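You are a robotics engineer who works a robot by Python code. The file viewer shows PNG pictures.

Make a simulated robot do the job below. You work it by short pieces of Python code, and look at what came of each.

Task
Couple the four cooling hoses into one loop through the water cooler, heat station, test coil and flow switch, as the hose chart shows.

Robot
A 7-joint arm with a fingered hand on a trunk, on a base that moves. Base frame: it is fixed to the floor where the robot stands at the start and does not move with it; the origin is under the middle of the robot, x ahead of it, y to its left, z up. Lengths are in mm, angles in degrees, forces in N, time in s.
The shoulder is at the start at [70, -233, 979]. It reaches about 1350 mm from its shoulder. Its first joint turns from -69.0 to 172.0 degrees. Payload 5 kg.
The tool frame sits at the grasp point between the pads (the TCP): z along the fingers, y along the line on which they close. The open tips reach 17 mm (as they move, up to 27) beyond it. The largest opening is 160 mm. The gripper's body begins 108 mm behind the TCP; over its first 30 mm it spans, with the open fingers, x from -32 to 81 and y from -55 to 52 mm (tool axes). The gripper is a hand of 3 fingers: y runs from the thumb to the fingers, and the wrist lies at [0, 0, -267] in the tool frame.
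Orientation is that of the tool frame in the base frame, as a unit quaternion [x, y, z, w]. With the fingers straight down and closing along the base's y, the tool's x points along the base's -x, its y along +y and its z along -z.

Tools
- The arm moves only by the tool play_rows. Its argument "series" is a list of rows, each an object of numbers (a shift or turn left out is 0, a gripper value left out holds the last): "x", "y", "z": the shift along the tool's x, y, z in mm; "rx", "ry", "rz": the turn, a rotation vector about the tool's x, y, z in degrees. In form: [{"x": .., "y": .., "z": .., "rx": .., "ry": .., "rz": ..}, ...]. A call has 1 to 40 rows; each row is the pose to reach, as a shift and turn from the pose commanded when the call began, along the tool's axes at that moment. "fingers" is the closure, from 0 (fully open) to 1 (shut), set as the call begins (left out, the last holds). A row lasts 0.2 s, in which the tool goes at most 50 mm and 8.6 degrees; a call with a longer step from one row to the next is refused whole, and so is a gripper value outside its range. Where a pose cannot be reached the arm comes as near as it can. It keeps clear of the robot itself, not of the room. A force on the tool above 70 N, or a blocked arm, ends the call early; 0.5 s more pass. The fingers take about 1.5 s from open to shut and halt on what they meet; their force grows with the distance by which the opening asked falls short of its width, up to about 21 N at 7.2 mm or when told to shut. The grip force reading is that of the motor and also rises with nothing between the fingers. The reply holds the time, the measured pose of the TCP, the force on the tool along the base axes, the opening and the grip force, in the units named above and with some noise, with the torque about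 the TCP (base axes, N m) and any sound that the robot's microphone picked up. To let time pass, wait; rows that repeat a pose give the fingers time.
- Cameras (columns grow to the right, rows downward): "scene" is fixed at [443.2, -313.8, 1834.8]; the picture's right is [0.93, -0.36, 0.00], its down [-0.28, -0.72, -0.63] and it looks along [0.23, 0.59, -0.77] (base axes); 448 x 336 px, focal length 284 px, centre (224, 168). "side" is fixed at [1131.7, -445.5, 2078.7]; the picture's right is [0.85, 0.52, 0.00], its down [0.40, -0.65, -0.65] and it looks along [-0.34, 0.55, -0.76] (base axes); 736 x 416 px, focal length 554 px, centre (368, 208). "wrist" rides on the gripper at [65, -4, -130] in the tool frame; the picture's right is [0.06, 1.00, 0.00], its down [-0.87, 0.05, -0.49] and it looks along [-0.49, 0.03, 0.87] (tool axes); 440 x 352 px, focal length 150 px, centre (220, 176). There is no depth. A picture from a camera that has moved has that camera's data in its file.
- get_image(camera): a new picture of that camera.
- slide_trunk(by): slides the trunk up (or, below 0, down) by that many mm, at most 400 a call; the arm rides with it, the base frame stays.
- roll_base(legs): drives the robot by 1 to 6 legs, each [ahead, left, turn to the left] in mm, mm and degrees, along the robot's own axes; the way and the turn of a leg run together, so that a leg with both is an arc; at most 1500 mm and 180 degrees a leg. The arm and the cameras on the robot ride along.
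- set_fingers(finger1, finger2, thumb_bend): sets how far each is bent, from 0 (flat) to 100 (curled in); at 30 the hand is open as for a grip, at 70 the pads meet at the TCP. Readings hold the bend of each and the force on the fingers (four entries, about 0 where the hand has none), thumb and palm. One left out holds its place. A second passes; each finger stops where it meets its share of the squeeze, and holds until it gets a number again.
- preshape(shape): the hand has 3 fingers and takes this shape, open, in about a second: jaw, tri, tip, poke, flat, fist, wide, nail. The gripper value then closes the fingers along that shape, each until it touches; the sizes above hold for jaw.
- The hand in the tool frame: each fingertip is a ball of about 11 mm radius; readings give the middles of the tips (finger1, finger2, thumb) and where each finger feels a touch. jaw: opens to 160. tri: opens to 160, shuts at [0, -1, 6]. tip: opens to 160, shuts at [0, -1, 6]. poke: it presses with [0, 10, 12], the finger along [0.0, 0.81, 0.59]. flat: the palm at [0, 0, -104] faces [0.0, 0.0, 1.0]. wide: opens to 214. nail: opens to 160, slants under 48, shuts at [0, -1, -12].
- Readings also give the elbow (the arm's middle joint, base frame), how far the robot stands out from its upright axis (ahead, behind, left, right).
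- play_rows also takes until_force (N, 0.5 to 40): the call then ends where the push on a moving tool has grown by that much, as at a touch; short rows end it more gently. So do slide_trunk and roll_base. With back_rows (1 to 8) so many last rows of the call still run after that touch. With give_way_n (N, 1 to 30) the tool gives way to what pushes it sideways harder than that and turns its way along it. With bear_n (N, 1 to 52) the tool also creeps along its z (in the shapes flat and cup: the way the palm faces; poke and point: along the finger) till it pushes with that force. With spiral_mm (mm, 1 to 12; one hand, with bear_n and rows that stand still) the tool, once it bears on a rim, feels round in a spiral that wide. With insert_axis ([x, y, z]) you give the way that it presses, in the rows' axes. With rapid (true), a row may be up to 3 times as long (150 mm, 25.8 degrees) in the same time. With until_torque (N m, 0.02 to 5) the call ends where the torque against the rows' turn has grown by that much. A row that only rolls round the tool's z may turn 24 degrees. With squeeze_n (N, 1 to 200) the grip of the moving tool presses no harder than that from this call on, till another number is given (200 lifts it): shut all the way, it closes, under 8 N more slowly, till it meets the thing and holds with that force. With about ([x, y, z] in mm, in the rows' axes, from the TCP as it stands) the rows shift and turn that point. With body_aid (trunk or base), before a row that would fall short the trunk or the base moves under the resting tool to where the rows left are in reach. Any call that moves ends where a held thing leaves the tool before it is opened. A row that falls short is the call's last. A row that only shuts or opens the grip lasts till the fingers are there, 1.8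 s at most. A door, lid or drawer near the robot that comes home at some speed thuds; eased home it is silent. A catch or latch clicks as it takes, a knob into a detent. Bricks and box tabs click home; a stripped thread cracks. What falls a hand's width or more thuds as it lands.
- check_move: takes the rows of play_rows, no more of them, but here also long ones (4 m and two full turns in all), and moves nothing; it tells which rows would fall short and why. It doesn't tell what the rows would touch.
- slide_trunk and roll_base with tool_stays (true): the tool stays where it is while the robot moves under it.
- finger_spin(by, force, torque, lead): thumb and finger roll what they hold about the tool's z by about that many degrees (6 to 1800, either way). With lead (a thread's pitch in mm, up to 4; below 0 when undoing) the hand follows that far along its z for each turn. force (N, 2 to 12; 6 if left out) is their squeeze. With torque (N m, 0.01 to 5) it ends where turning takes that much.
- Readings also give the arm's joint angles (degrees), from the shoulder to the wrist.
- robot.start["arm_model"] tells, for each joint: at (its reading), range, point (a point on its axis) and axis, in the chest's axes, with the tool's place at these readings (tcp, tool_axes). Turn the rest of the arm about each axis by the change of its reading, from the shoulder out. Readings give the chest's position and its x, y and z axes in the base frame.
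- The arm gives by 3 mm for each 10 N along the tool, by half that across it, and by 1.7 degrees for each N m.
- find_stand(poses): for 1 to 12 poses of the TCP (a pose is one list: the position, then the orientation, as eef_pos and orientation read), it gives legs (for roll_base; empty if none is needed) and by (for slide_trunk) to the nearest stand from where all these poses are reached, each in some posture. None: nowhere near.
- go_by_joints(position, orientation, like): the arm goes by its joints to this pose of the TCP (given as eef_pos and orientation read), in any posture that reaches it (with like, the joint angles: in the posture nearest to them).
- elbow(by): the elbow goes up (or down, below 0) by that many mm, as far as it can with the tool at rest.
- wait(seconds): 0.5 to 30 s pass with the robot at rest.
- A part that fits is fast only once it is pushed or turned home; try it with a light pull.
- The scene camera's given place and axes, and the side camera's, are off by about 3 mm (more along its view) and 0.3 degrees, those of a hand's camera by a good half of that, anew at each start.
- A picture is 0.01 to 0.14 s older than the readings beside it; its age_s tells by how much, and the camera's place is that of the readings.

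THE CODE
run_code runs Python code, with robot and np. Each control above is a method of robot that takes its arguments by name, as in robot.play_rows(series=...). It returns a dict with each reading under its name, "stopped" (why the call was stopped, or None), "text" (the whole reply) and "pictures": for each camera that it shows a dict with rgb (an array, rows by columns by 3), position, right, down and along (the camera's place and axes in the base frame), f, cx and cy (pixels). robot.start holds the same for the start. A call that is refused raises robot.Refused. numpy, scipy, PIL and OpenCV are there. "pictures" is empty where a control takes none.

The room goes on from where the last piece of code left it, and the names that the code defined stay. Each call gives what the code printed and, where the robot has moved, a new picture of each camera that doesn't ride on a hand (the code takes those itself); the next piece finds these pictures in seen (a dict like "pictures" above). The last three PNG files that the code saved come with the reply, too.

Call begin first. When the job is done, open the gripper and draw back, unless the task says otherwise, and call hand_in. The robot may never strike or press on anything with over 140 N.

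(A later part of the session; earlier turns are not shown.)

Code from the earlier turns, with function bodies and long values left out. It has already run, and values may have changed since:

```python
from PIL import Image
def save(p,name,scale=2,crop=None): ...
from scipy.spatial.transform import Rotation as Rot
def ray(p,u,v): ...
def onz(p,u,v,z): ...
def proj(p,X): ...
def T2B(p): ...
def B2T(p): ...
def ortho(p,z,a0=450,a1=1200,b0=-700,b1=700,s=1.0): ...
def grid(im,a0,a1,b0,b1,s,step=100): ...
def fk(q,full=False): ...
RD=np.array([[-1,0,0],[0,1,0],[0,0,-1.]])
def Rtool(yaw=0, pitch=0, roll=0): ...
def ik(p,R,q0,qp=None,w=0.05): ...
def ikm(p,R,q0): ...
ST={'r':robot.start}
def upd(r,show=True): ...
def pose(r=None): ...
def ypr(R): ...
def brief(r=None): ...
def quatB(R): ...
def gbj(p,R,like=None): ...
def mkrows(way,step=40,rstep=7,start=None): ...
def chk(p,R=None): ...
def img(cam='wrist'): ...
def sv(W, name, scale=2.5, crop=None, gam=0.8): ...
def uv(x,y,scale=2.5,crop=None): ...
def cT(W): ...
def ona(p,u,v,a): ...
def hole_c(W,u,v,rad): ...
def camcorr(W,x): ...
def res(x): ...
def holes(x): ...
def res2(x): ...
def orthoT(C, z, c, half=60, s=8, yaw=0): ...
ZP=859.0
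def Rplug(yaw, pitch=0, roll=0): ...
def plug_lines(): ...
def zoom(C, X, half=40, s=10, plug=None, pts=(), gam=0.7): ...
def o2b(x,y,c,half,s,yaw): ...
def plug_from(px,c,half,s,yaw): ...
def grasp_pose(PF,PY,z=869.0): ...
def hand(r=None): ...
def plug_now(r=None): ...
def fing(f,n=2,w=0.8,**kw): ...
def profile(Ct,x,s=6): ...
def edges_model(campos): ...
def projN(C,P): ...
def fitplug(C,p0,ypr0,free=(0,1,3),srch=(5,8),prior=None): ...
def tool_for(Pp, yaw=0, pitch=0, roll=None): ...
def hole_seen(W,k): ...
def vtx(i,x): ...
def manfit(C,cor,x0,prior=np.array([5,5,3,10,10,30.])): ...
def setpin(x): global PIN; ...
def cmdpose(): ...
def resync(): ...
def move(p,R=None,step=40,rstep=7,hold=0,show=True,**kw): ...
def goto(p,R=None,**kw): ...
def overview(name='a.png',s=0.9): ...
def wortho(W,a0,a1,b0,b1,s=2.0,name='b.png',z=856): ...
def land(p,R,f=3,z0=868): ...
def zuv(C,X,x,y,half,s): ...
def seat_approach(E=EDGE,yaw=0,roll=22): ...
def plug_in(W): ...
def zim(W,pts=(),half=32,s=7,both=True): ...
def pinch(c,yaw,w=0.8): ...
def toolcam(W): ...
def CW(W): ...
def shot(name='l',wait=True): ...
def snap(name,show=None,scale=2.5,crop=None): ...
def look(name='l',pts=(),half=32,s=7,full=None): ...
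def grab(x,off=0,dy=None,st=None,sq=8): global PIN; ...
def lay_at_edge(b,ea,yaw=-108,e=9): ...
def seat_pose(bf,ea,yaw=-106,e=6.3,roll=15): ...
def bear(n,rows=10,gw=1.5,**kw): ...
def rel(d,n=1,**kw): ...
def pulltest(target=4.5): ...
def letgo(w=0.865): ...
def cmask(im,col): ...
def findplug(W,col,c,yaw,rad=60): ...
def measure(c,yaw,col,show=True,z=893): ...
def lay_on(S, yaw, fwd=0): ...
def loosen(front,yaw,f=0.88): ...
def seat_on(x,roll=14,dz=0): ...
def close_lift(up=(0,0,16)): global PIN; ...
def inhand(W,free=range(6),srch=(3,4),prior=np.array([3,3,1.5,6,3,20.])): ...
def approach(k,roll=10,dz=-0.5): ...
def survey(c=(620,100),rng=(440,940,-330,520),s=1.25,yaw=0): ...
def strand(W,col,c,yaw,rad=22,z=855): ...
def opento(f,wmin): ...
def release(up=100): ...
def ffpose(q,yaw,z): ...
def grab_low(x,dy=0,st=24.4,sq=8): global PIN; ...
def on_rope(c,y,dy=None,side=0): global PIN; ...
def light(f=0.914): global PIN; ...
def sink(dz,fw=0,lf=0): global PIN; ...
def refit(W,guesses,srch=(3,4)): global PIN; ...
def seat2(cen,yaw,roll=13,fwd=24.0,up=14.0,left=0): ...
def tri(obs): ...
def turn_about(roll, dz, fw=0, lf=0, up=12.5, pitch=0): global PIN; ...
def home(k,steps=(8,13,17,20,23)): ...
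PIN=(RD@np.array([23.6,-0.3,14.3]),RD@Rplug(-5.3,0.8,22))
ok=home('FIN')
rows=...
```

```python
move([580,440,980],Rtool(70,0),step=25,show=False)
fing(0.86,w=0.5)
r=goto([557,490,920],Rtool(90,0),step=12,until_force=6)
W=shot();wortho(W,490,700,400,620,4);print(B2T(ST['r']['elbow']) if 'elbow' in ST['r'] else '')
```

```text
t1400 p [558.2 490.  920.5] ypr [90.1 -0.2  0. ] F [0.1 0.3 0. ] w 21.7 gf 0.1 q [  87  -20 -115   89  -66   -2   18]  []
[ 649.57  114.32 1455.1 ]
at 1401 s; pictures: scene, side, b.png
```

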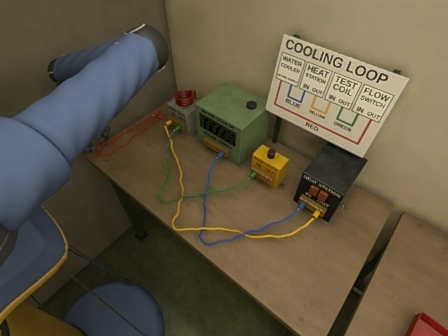

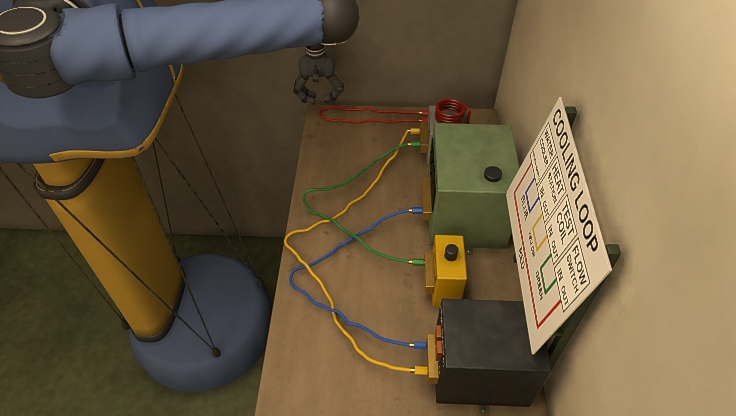

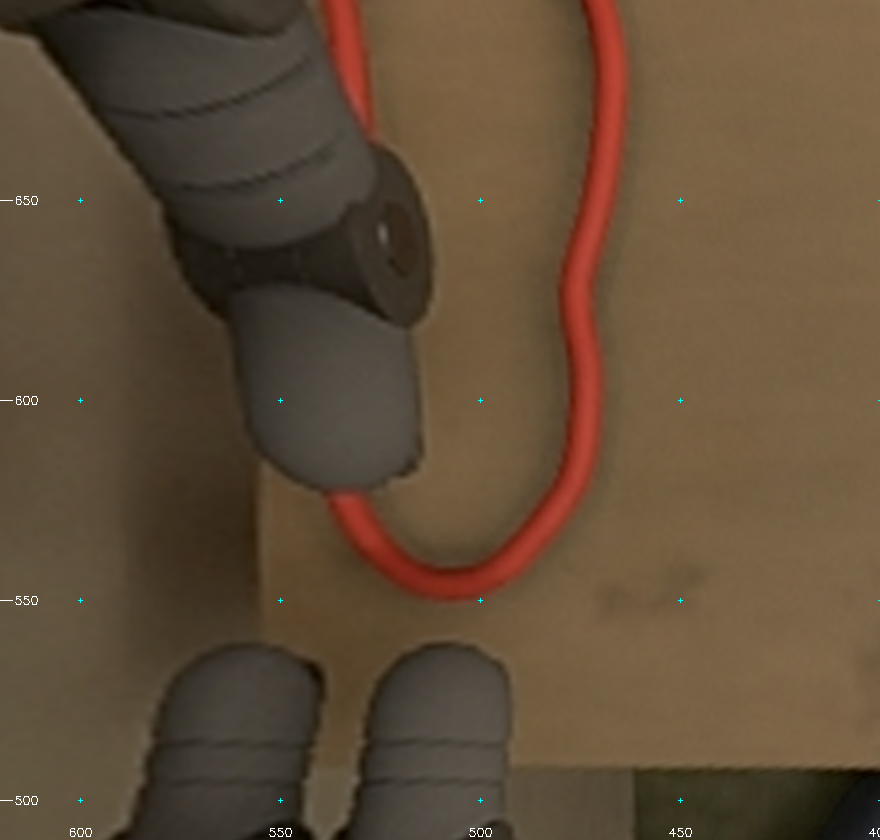

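```python
R=Rtool(91,0,0.5)
land([555,505,0],R,z0=870,f=2.5)
r=upd(robot.play_rows(series=[{}]*6,fingers=1.0,squeeze_n=8,bear_n=2));resync()
p,_=pose();move(p+[0,0,10],R,step=3,show=False)
r=move([500,450,866],Rtool(98,0,0),step=8,rstep=3,until_force=5,show=False)
r=move([480,350,866],Rtool(114,0,0),step=8,rstep=3,until_force=5);hand()
overview()
```

```text
t1403 p [554.8 503.1 869.1] ypr [91.  -0.1  0.4] F [-0.2 -0.3  0. ] w 21.7 gf 0.1 q [  82  -21 -115   84  -67   -5   14]  []
t1407 p [554.5 505.  848.7] ypr [91.1 -0.1  0.5] F [0.6 0.1 0.6] w 22.2 gf 0.0 q [  78  -20 -114   81  -69   -8   11] STOP:stopped in row 16: the force on the tool changed by as much as was asked; the commanded pose now lies on the row's line, as far along as the tool got []
  tips [[14.6, 21.0, -12.6], [-15.1, 22.3, -11.7], [0.0, -23.2, -13.6]] ff [0.0, 0.2, 0.0, 0.1, 0.5, 0.0] touch [None, None, [0.0, -23.1, -0.5]] bend [70.0, 70.0, 55.0]
t1409 p [554.3 505.  849.1] ypr [91.1 -0.1  0.5] F [-0.3  0.4  1.1] w 0.1 gf 7.9 q [  78  -20 -114   82  -69   -8   11]  []
t1418 p [479.2 351.3 864.3] ypr [113.6   0.4   0. ] F [-0.4  0.2 -0.7] w 0.1 gf 8.1 q [  81   -9 -118  108  -67  -16    1]  []
  tips [[14.8, 7.0, -10.9], [-15.3, 8.6, -11.1], [0.5, -13.0, -12.7]] ff [0.0, 0.0, 0.0, 0.0, 0.0, 0.1] touch None bend [75.0, 75.0, 61.0]
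at 1419 s; pictures: scene, side, a.png
```

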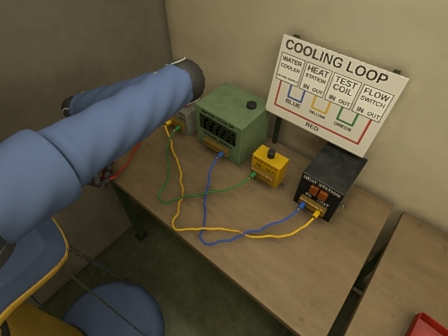

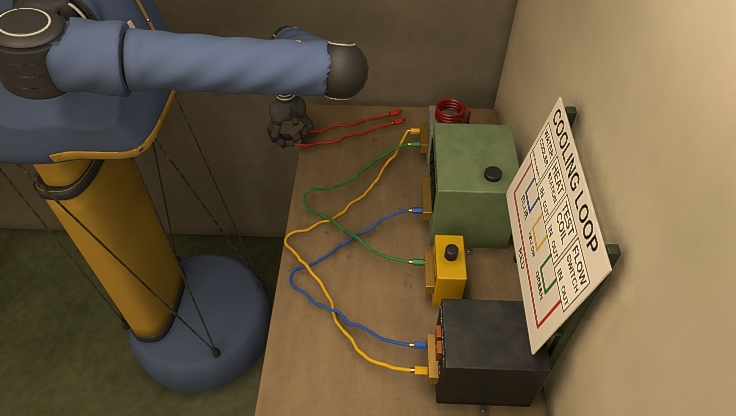

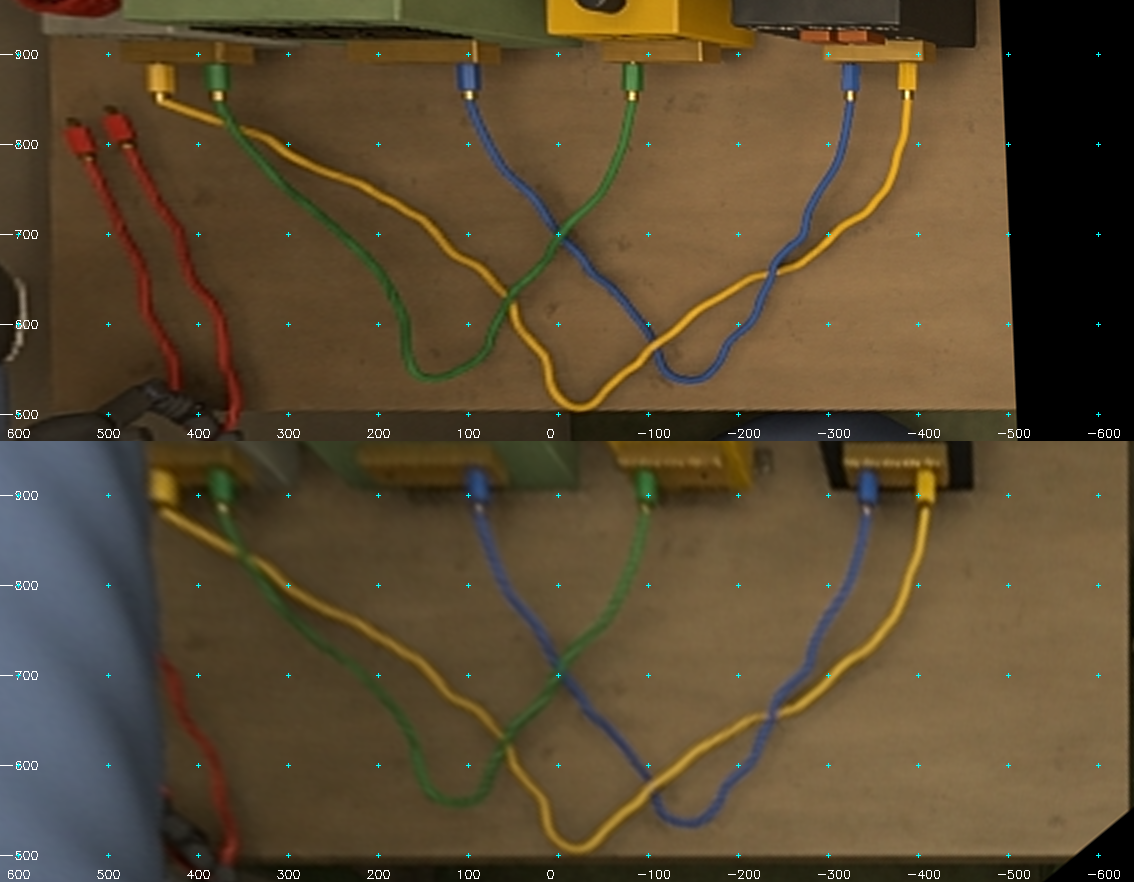

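```python
r=move([480,240,866],Rtool(133,0,0),step=8,rstep=3,until_force=5,show=False)
r=move([505,190,866],Rtool(146,0,0),step=8,rstep=3,until_force=5);hand()
overview()
```

```text
t1426 p [504.5 190.5 865.5] ypr [146.   -0.2  -0. ] F [ 1.   0.5 -0.4] w 0.1 gf 8.3 q [  87    4 -125  120  -60  -20  -35]  []
  tips [[14.8, 7.0, -10.9], [-15.3, 8.6, -11.1], [0.5, -13.0, -12.7]] ff [0.1, 0.0, 0.0, 0.0, 0.1, 0.0] touch None bend [75.0, 75.0, 61.0]
at 1426 s; pictures: scene, side, a.png
```

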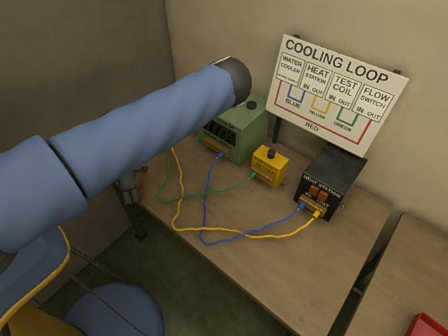

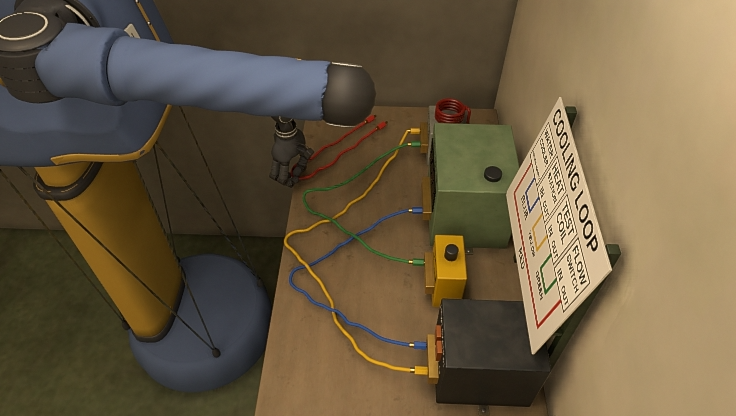

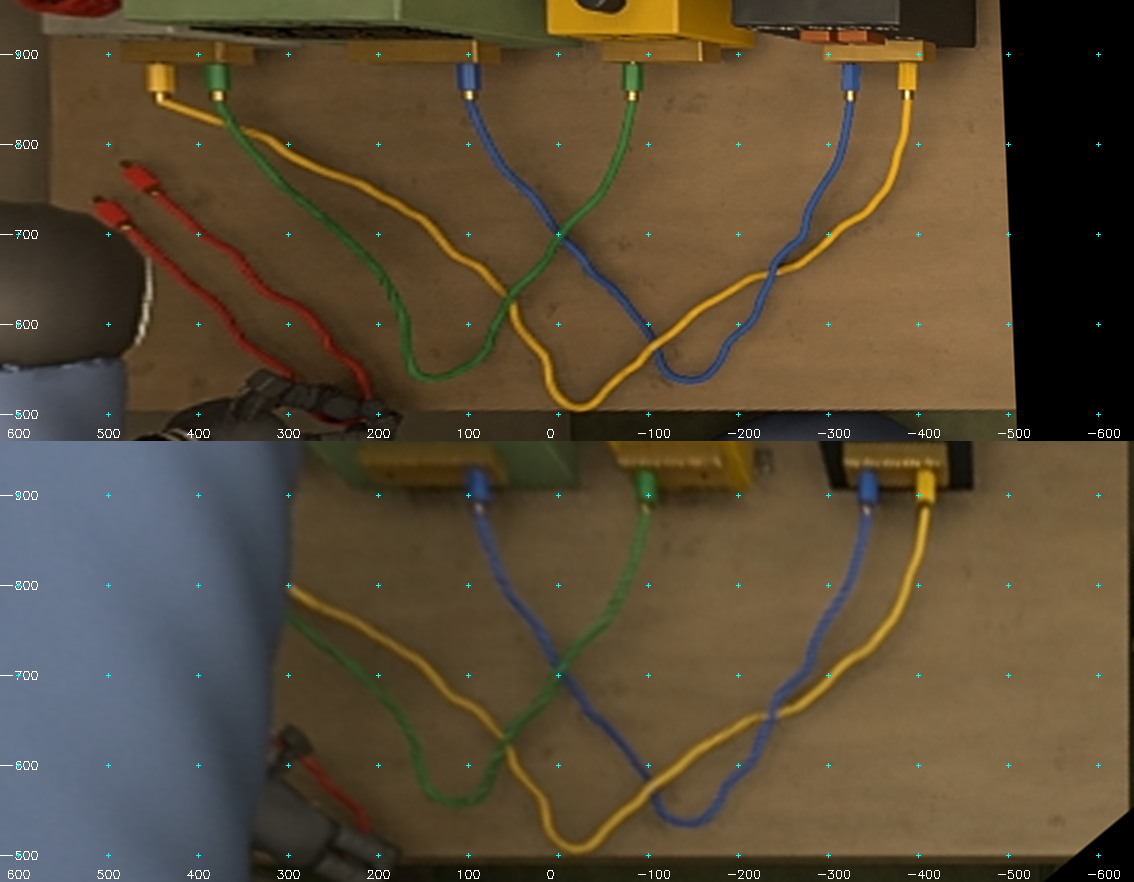

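```python
r=move([517,180,862],Rtool(150,0,0),step=5,rstep=3,until_force=4,show=False)
r=move([517,180,853],Rtool(150,0,0),step=2,until_force=2.5)
release(80)
move([680,380,960],Rtool(52,0),step=25,rstep=8,show=False)
goto([745,470,935],Rtool(52,0),step=15)
fing(0.0,w=0.8)
W=shot();wortho(W,600,880,300,580,3.4)
r1,sc=fitplug(CW(W),np.array([771,464,ZP]),[52,0,0],srch=(12,12));print(r1,sc)
r2,sc=fitplug(CW(W),np.array([731,494,ZP]),[52,0,0],srch=(12,12));print(r2,sc)
```

```text
t1429 p [516.8 180.6 851.9] ypr [150.1   0.1   0.1] F [ 0.7 -0.3  0. ] w 0.1 gf 8.2 q [  87    6 -127  119  -58  -20  -42]  []
t1433 p [517.2 179.4 929.3] ypr [150.1   0.1   0.1] F [ 0.5  0.4 -0.4] w 30.8 gf 0.0 q [  93    6 -123  125  -61  -15  -38]  []
t1439 p [745.1 470.9 935.6] ypr [51.9 -0.1  0.1] F [ 0.3  0.3 -0.3] w 30.8 gf 0.0 q [  88  -16 -112   71  -69    5   36]  []
[770.8  461.65 859.    47.84   0.     0.  ] 6.979083580771433
[729.74 488.6  859.    47.17   0.     0.  ] 7.270428604257057
at 1442 s; pictures: scene, side, b.png
```

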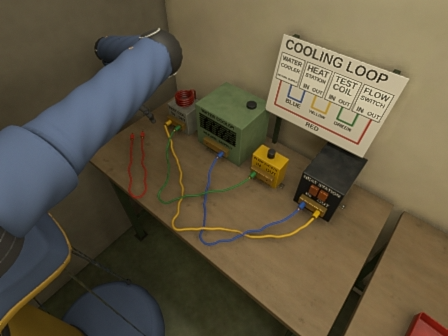

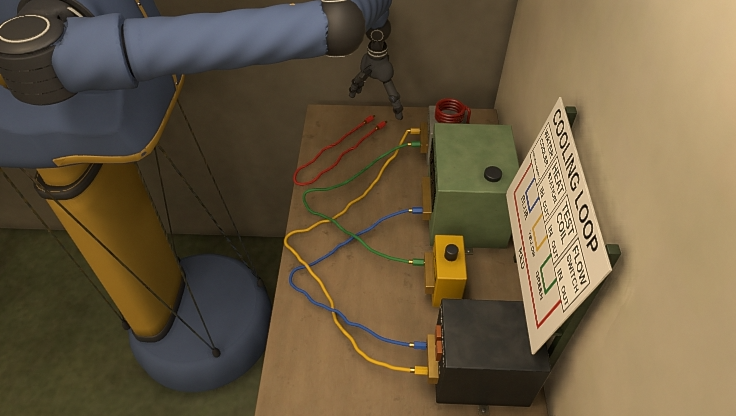

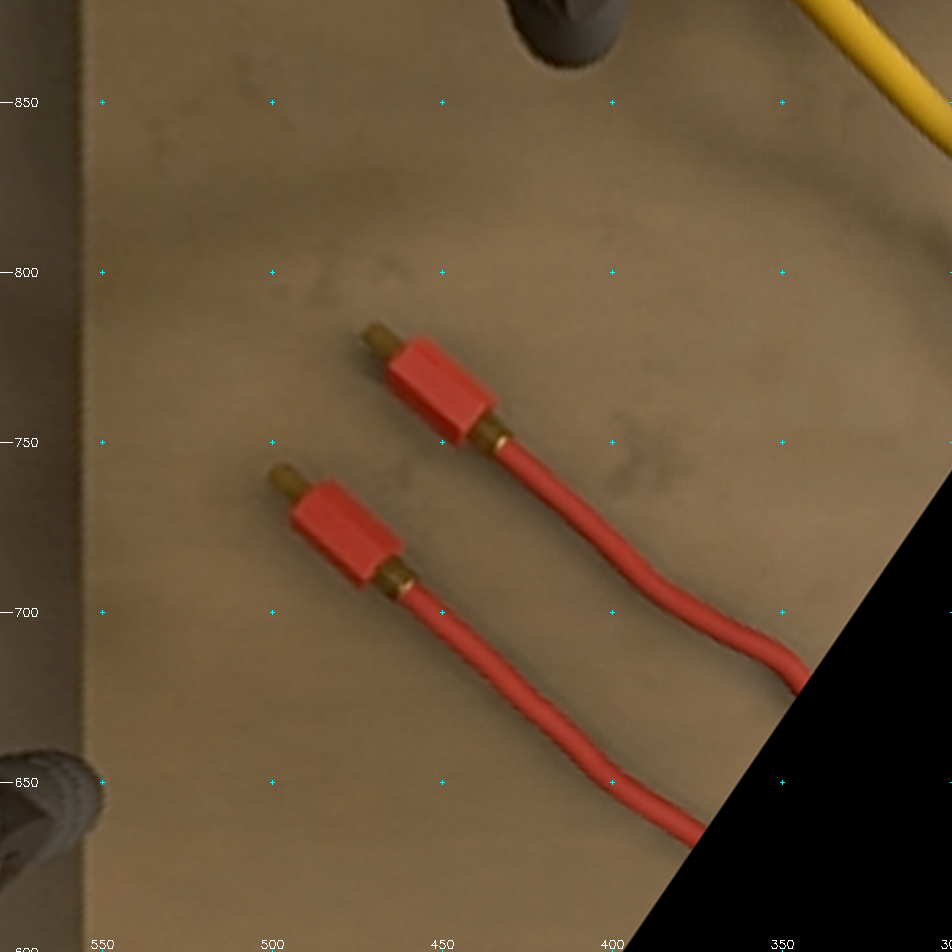

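```python
upd(robot.set_fingers(thumb_bend=60),False);upd(robot.wait(seconds=0.8),False)
R=Rtool(47.5,0,-9);off=R@np.array([0,90,6.]);mid=np.array([699.,416.,862.])
move(mid+[0,0,60]-off,R,step=12,rstep=3,show=False)
goto(mid+[0,0,18]-off,R,step=6,until_force=3)
r=move(mid+[0,0,-4]-off,R,step=1.5,until_force=2);hand();p,Rm=pose();tc=p+Rm@np.array([0,90,6.]);print('tip centre',tc)
if tc[2]<865:
    d=Rplug(47.5)[:,1]
    move(p+[0,0,0.7],R,step=1,show=False)
    r=move(p+[0,0,0.7]+d*39,R,step=4,until_force=4)
    move(p+[0,0,0.7]+d*33,R,step=4,show=False)
W=shot();wortho(W,600,880,300,580,3.4)
```

```text
t1449 p [763.1 356.8 898.8] ypr [47.5 -0.3 -8.7] F [ 0.7  0.9 -0.4] w 105.3 gf 0.0 q [  87  -10 -116   80  -70   -5   42]  []
t1453 p [763.6 356.4 879.8] ypr [47.3 -0.3 -8.7] F [-0.2 -0.6  1.4] w 105.3 gf 0.4 q [  86  -10 -117   78  -69   -6   42] STOP:stopped in row 15: the force on the tool changed by as much as was asked; the commanded pose now lies on the row's line, as far along as the tool got []
  tips [[15.3, 90.3, 6.1], [-15.3, 90.2, 5.8], [0.5, -27.6, 2.9]] ff [0.3, 0.7, 0.0, 0.0, 0.0, 0.0] touch [None, [-15.0, 93.3, 15.8], None] bend [30.0, 30.0, 60.0]
tip centre [698.84 416.03 860.27]
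t1455 p [755.2 364.  881.2] ypr [47.9  0.  -9.4] F [-1.  -0.1 -0.4] w 105.4 gf 0.0 q [  86  -11 -117   79  -70   -6   42] STOP:stopped in row 5: the held thing left the tool; the commanded pose is now the measured one []
at 1457 s; pictures: scene, side, b.png
```

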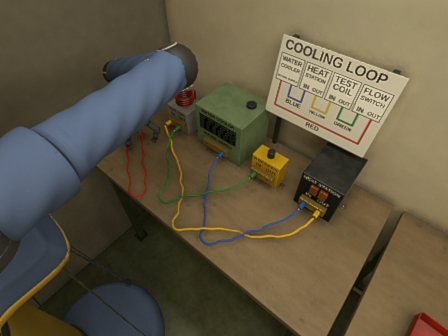

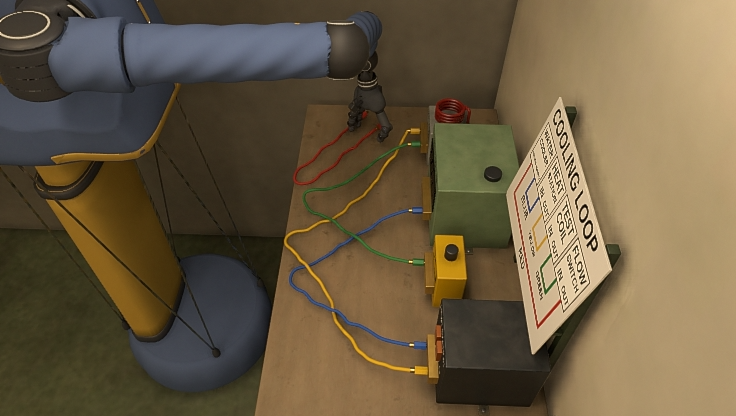

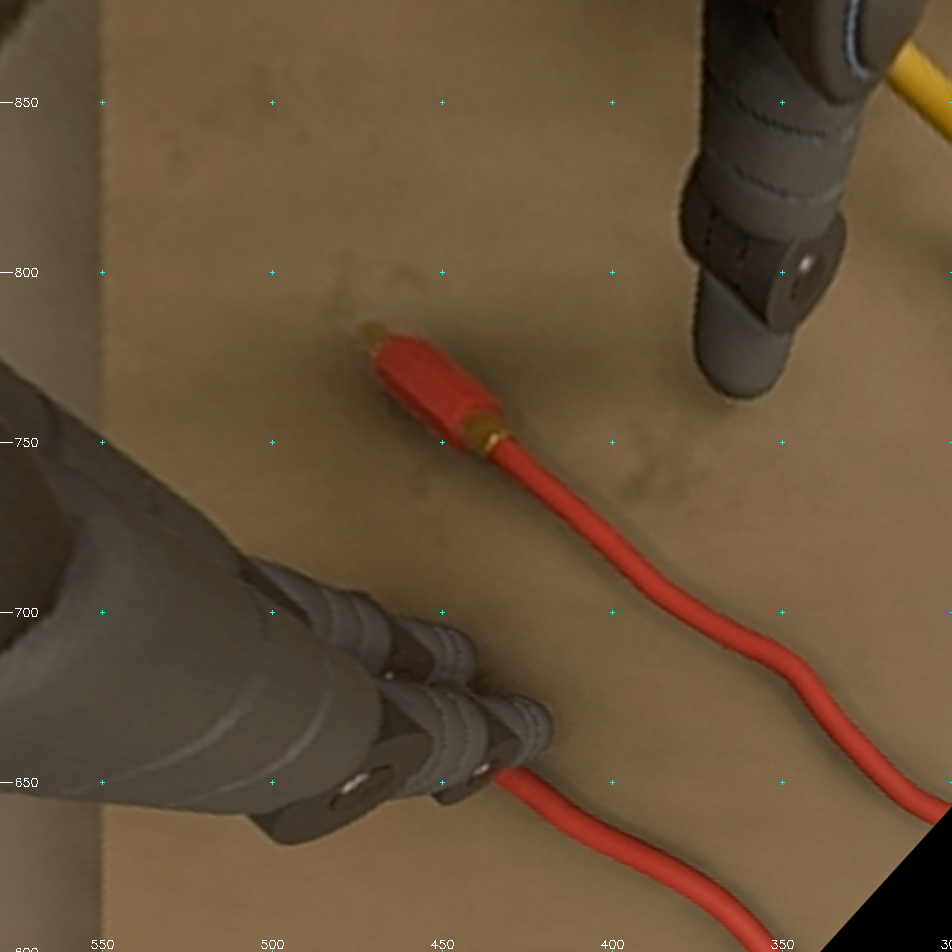

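```python
p,Rm=pose();resync()
r=move(p+d*7,R,step=3,until_force=4)
p,Rm=pose();resync();move(p-d*6,R,step=3,show=False)
move(p-d*6+[0,0,60],R,step=12,show=False)
upd(robot.preshape(shape='nail'),False)
goto([735,465,945],Rtool(52,0),step=15)
W=shot();wortho(W,600,880,300,580,3.4);hand()
```

```text
t1458 p [735.  384.  879.9] ypr [47.5 -0.2 -8.8] F [ 0.8 -0.8  1.6] w 105.1 gf 0.7 q [  85  -12 -116   79  -70   -6   44]  []
t1463 p [735.  465.3 945.4] ypr [52.2  0.2 -0.1] F [1.  0.8 0.3] w 159.2 gf 0.1 q [  88  -15 -110   74  -70    3   36]  []
  tips [[15.3, 90.3, 6.1], [-14.9, 90.7, 6.6], [0.0, -92.2, 5.1]] ff [0.1, 0.0, 0.0, 0.0, 0.0, 0.0] touch None bend [30.0, 30.0, 30.0]
at 1464 s; pictures: scene, side, b.png
```

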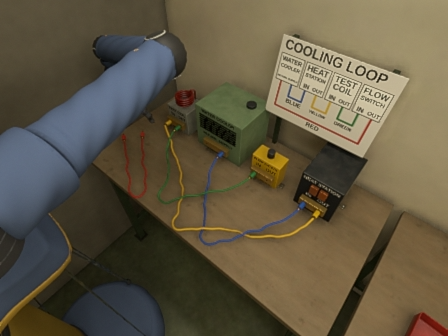

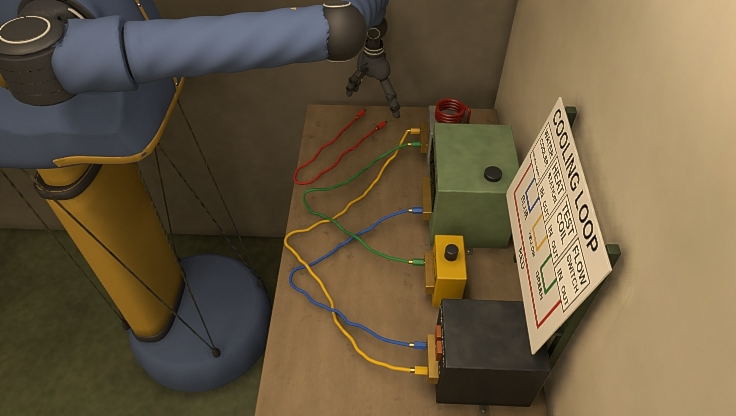

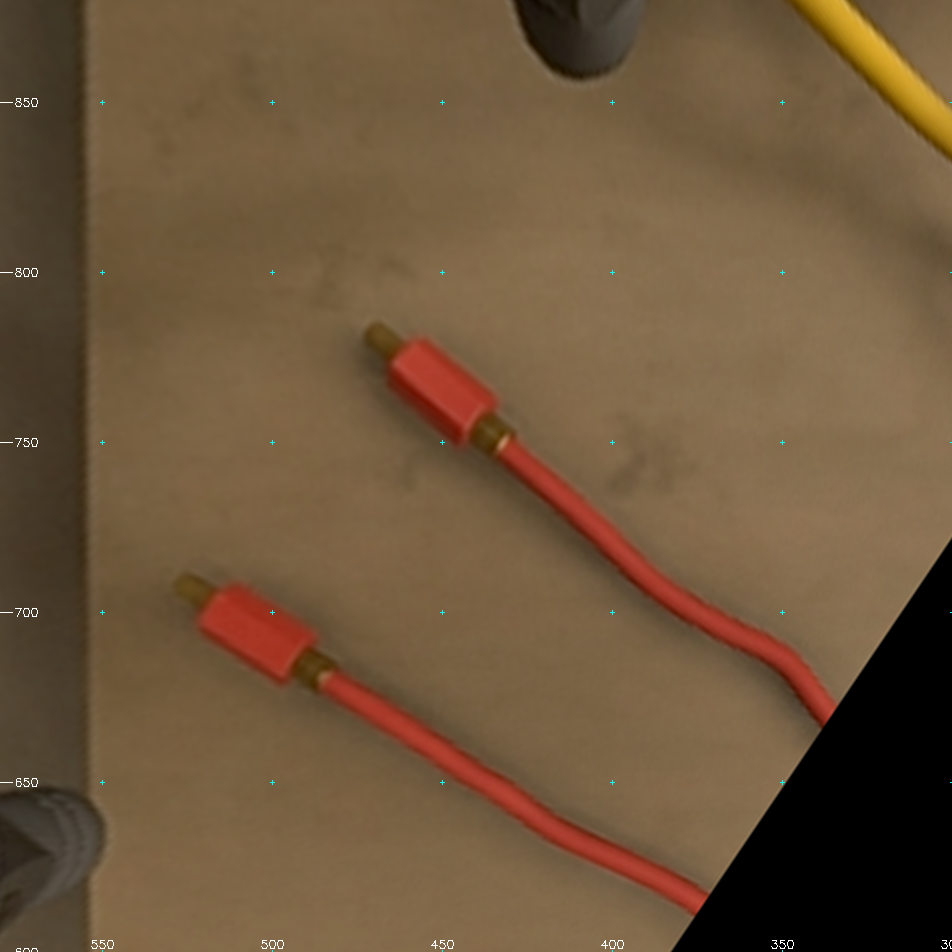

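```python
r2,sc=fitplug(CW(W),np.array([699,514,ZP]),[57,0,0],srch=(5,8));print(r2,sc)
fing(0.84,w=1.2);hand()
r1=measure((761,451),48,'r')
ok=grab(r1,dy=2,st=23.5);print(ok)
```

```text
[698.71 515.12 859.    56.09   0.     0.  ] 6.463064160901819
  tips [[15.0, 23.3, -12.0], [-15.1, 23.4, -11.4], [0.0, -25.0, -12.3]] ff [0.1, 0.0, 0.0, 0.0, 0.1, 0.1] touch None bend [69.0, 69.0, 54.0]
t1469 p [775.8 468.1 893.2] ypr [55.7  0.2  0.3] F [-0.4  0.9  0.1] w 25.6 gf 0.2 q [  85  -17 -114   64  -67    5   26]  []
plug [771.11 460.78 859.    47.98   0.     0.  ] score 7.1
t1471 p [754.8 444.2 872.5] ypr [50.  -0.1  0.4] F [ 0.7 -0.5  0.2] w 25.6 gf 0.0 q [  83  -14 -113   69  -68    1   34]  []
t1475 p [754.8 444.4 848.8] ypr [49.8 -0.2  0.3] F [1.  0.1 1.7] w 26.0 gf 0.0 q [  81  -15 -114   67  -66    1   33] STOP:stopped in row 18: the force on the tool changed by as much as was asked; the commanded pose now lies on the row's line, as far along as the tool got []
  tips [[16.0, 24.0, -11.7], [-14.4, 23.9, -11.8], [0.0, -25.0, -12.3]] ff [0.1, 0.1, 0.0, 0.1, 0.8, 0.1] touch [None, None, [0.1, -24.8, -1.6]] bend [69.0, 69.0, 54.0]
t1477 p [754.9 445.  848.1] ypr [49.8 -0.1  0.4] F [-0.5  0.3  0.9] w 13.6 gf 4.8 q [  81  -15 -114   66  -66    1   32]  []
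t1478 p [754.4 444.8 865.2] ypr [49.8 -0.1  0.4] F [ 0.3  0.6 -0.2] w 9.6 gf 7.9 q [  82  -14 -113   68  -67    1   33]  []
  tips [[14.7, 14.2, -11.9], [-15.1, 15.8, -10.9], [-0.3, -19.5, -13.2]] ff [2.6, 4.6, 0.1, 0.1, 7.0, 0.0] touch [[16.2, 4.6, -10.2], [-15.3, 8.1, -8.6], [0.1, -10.2, -9.3]] bend [73.0, 72.0, 58.0]
  in hand (fwd,left,up,yaw,pitch,roll) [22.91 -1.01  9.78 -2.14 -0.88  3.07] score 6.4
True
at 1479 s; pictures: scene, side, b.png, a.png
```

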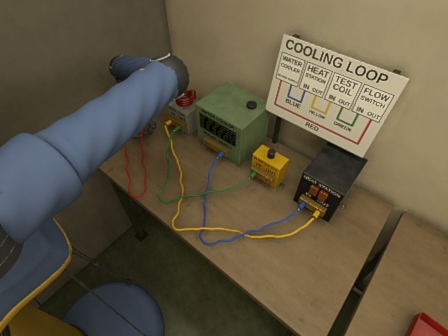

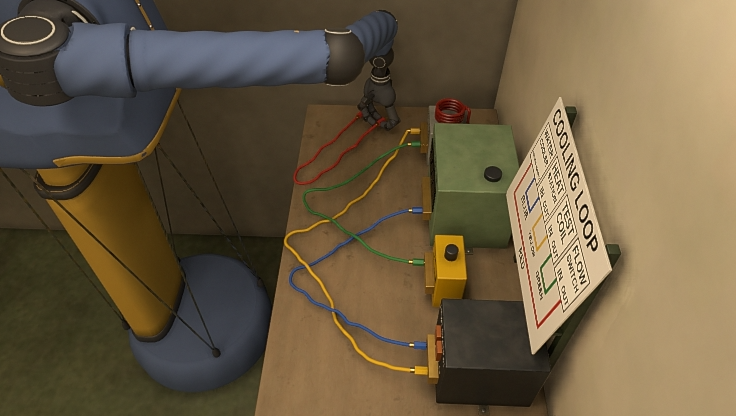

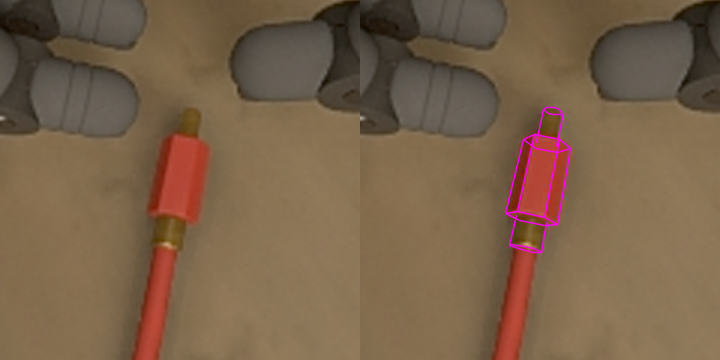

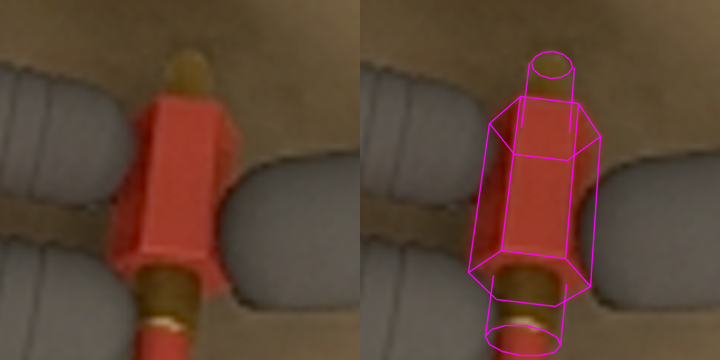

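```python
P0=PIN
p,R=pose();move([p[0],p[1],895],R,step=8,show=False)
f=Rplug(r2[3])[:,0];lf=Rplug(r2[3])[:,1]
R=Rtool(r2[3]+2,0,0.5);p=r2[:3]-R@PIN[0]
goto([*(p+f*22-lf*14)[:2],900],R,step=8,rstep=3,until_force=5)
W=shot();hand()
S,sc=fitplug(CW(W),r2[:3],[r2[3],0,0],srch=(4,8));print(S,sc)
Image.fromarray(zoom(CW(W),S[:3]-14*f,50,5,(S[:3],Rplug(S[3])))).save('a.png')
```

```text
t1485 p [709.9 507.2 898.7] ypr [58.4 -0.1  0.7] F [-0.5  0.1 -0.4] w 9.6 gf 8.4 q [  84  -20 -112   68  -69    3   30]  []
  tips [[14.7, 14.2, -11.9], [-15.1, 15.8, -10.9], [-0.3, -19.5, -13.2]] ff [2.4, 4.5, 0.0, 0.0, 6.8, 0.0] touch [[15.4, 4.8, -10.0], [-14.6, 8.4, -8.8], [-0.1, -10.0, -8.4]] bend [73.0, 72.0, 58.0]
[692.02 509.5  859.    70.8    0.     0.  ] 4.205568953496978
at 1485 s; pictures: scene, side, a.png
```

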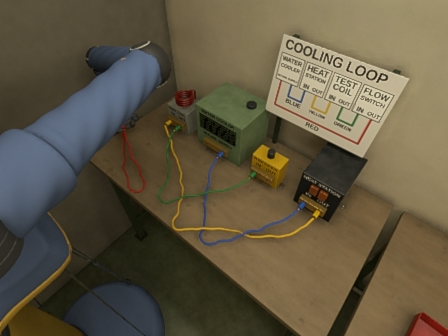

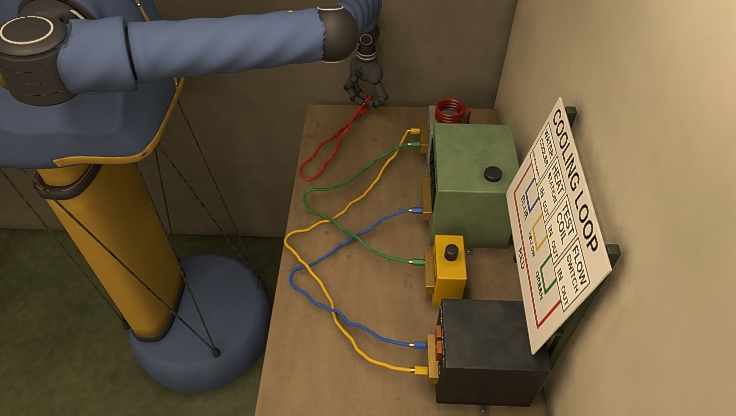

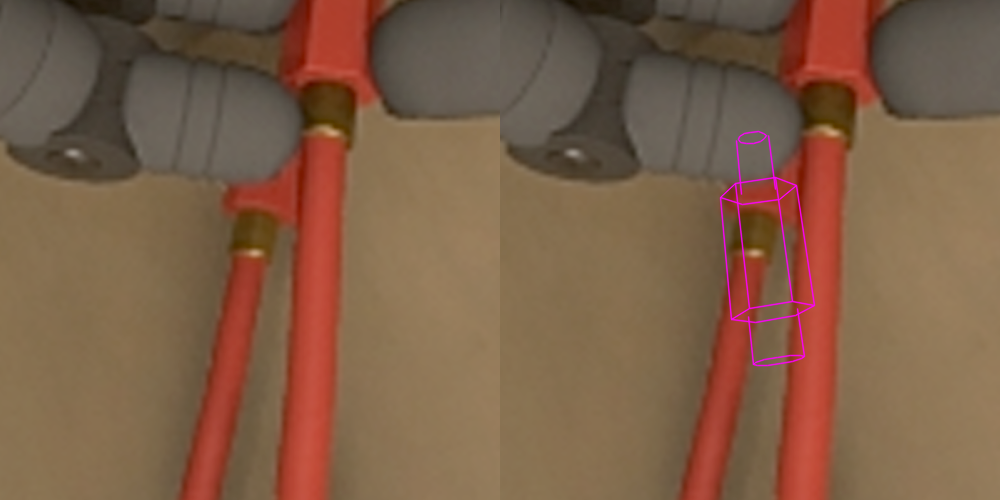

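```python
def onz(C,u,v,z):
    d=C['along']+C['right']*(u-C['cx'])/C['f']+C['down']*(v-C['cy'])/C['f'];return C['position']+d*(z-C['position'][2])/d[2]
C=CW(W)
e=onz(C,*ST['zmap'](249,258),ZP);h=onz(C,*ST['zmap'](232,340),857);print(e,h,np.degrees(np.arctan2(*(e-h)[[1,0]])))
y0=np.degrees(np.arctan2(*(e-h)[[1,0]]))
S,sc=fitplug(C,e+39*Rplug(y0)[:,0],[y0,0,0],srch=(1.25,4));print(S,sc);print(plug_now()[0])
Image.fromarray(zoom(C,S[:3]-14*f,50,5,(S[:3],Rplug(S[3])))).save('a.png');overview('b.png')
```

```text
[683.22 496.34 859.  ] [672.32 482.48 857.  ] 51.82026400733277
[704.95 526.16 859.    56.21   0.     0.  ] 4.225678582710489
[722.85 526.07 908.33]
at 1485 s; pictures: a.png, b.png
```

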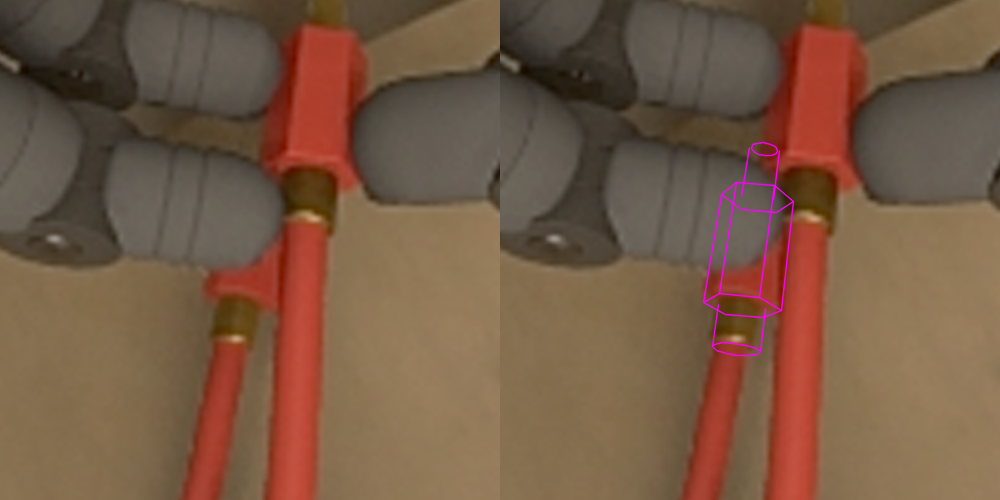

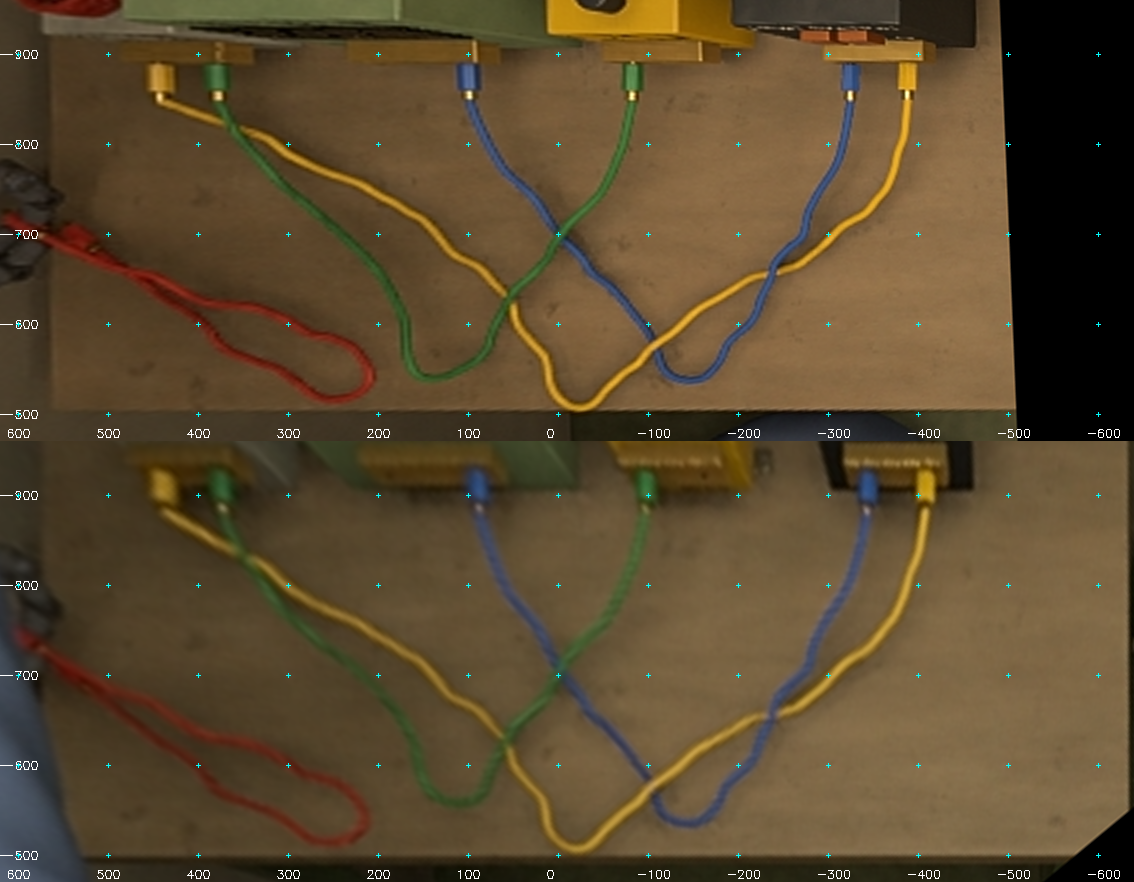

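```python
S[3]=55;PIN=(RD@np.array([23.2,-1.0,9.5]),P0[1])
front=lay_on(S,55);print(front)
W=shot();A=zim(W,half=40,s=5)
W=light(0.89);refit(W,[(23.2,0,9.5,-3,0,0),(23.2,0,11,-3,0,0)],srch=(3.75,12));Image.fromarray(np.vstack([A,zim(W,half=40,s=5)])).save('a.png')
pl=plug_now();print(pl[0],Rot.from_matrix(pl[1]).as_euler('ZYX',degrees=True))
```

```text
t1486 p [691.1 508.1 881.7] ypr [57.2  0.1  0.6] F [-0.1  0.5 -0.5] w 9.6 gf 8.0 q [  83  -20 -113   69  -68    1   33]  []
t1487 p [690.7 508.3 871.4] ypr [57.2  0.1  0.6] F [-0.  -0.1 -0.3] w 9.6 gf 8.4 q [  82  -20 -113   69  -68    1   32]  []
t1489 p [691.7 508.3 867.4] ypr [57.2  0.1  0.6] F [0.2 0.7 0.9] w 9.6 gf 7.7 q [  82  -20 -113   68  -68    0   32] STOP:stopped in row 8: the force on the tool changed by as much as was asked; the commanded pose now lies on the row's line, as far along as the tool got []
  tips [[15.5, 13.5, -11.9], [-15.1, 15.8, -10.9], [-0.3, -19.5, -13.2]] ff [2.4, 4.6, 0.0, 0.1, 7.1, 0.0] touch [[15.5, 4.8, -9.7], [-15.5, 8.4, -8.9], [-0.4, -9.4, -9.3]] bend [73.0, 72.0, 58.0]
[704.95 526.16 875.  ]
t1491 p [691.7 508.2 867.3] ypr [57.2  0.1  0.6] F [-0.6 -0.   0.1] w 17.9 gf 0.0 q [  82  -20 -113   68  -68    1   32]  []
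  tips [[14.8, 19.9, -12.3], [-15.3, 19.8, -11.2], [-0.1, -20.9, -13.1]] ff [0.1, 0.2, 0.1, 0.0, 0.1, 0.0] touch None bend [71.0, 71.0, 56.0]
  in hand (fwd,left,up,yaw,pitch,roll) [23.59  1.75  9.82  3.58 -1.93 -1.96] score 6.4
  in hand (fwd,left,up,yaw,pitch,roll) [23.39  1.77 10.14  3.63 -2.04 -1.86] score 6.5
  in hand (fwd,left,up,yaw,pitch,roll) [23.02  1.77 10.74  3.69 -2.09 -1.82] score 6.5
[702.77 528.42 878.08] [60.9   1.99 -1.25]
at 1492 s; pictures: scene, side, a.png
```

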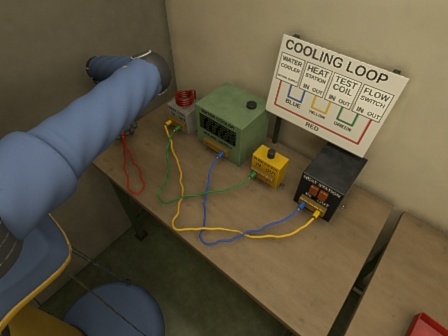

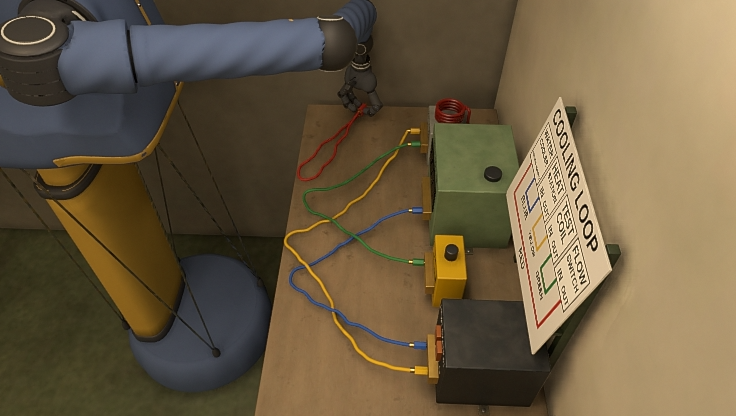

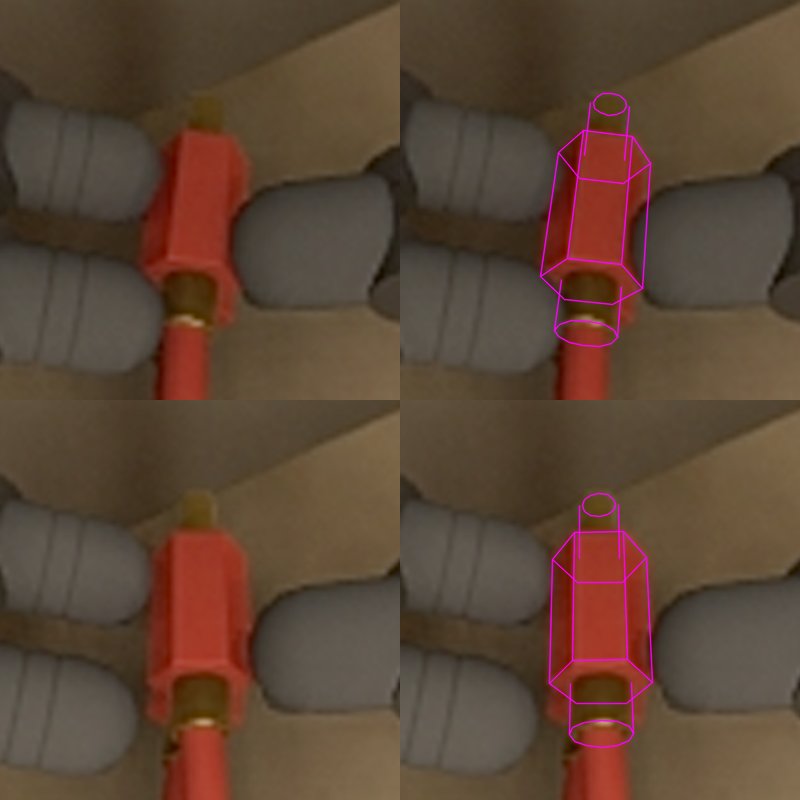

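```python
cen=np.array([703.0,528.8,877.2])-14*Rplug(61)[:,0]
seat2(cen,63,roll=16,fwd=23.8,up=13.8,left=0.3)
r=upd(robot.play_rows(series=[{}]*6,fingers=1.0,squeeze_n=4));hand()
W=shot();hand();refit(W,[(24,0,14,-3,0,-16),(24,0,14,-3,0,-28)],srch=(2.5,4));Image.fromarray(zim(W,half=36,s=7)).save('a.png')
```

```text
t1494 p [690.3 507.6 861.9] ypr [63.  -0.1 16.1] F [ 0.  -0.9  0.3] w 18.8 gf 0.1 q [  79  -16 -111   63  -65   14   18]  []
  tips [[14.8, 19.9, -12.3], [-14.7, 19.1, -12.2], [-0.1, -20.9, -13.1]] ff [0.1, 0.3, 0.0, 0.0, 0.3, 0.0] touch None bend [71.0, 71.0, 56.0]
t1495 p [690.1 507.9 861.8] ypr [63.  -0.1 16.1] F [0.5 0.2 1.2] w 12.0 gf 4.1 q [  79  -16 -111   63  -65   14   18]  []
  tips [[15.6, 14.2, -11.7], [-14.6, 15.8, -11.1], [0.5, -18.4, -14.1]] ff [0.9, 2.4, 0.1, 0.0, 3.5, 0.0] touch [[16.1, 5.0, -13.2], [-15.5, 8.2, -12.5], [0.2, -9.2, -15.1]] bend [73.0, 72.0, 57.0]
  tips [[15.6, 14.2, -11.7], [-14.6, 15.8, -11.1], [0.5, -18.4, -14.1]] ff [1.0, 2.4, 0.0, 0.0, 3.4, 0.0] touch [[15.3, 5.4, -13.1], [-14.5, 7.9, -11.8], [-0.3, -8.7, -15.3]] bend [73.0, 72.0, 57.0]
  in hand (fwd,left,up,yaw,pitch,roll) [ 23.68   0.18  16.89  -1.2    0.71 -21.8 ] score 7.5
  in hand (fwd,left,up,yaw,pitch,roll) [ 23.75   0.2   16.76  -1.17   0.73 -21.81] score 7.5
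at 1496 s; pictures: scene, side, a.png
```

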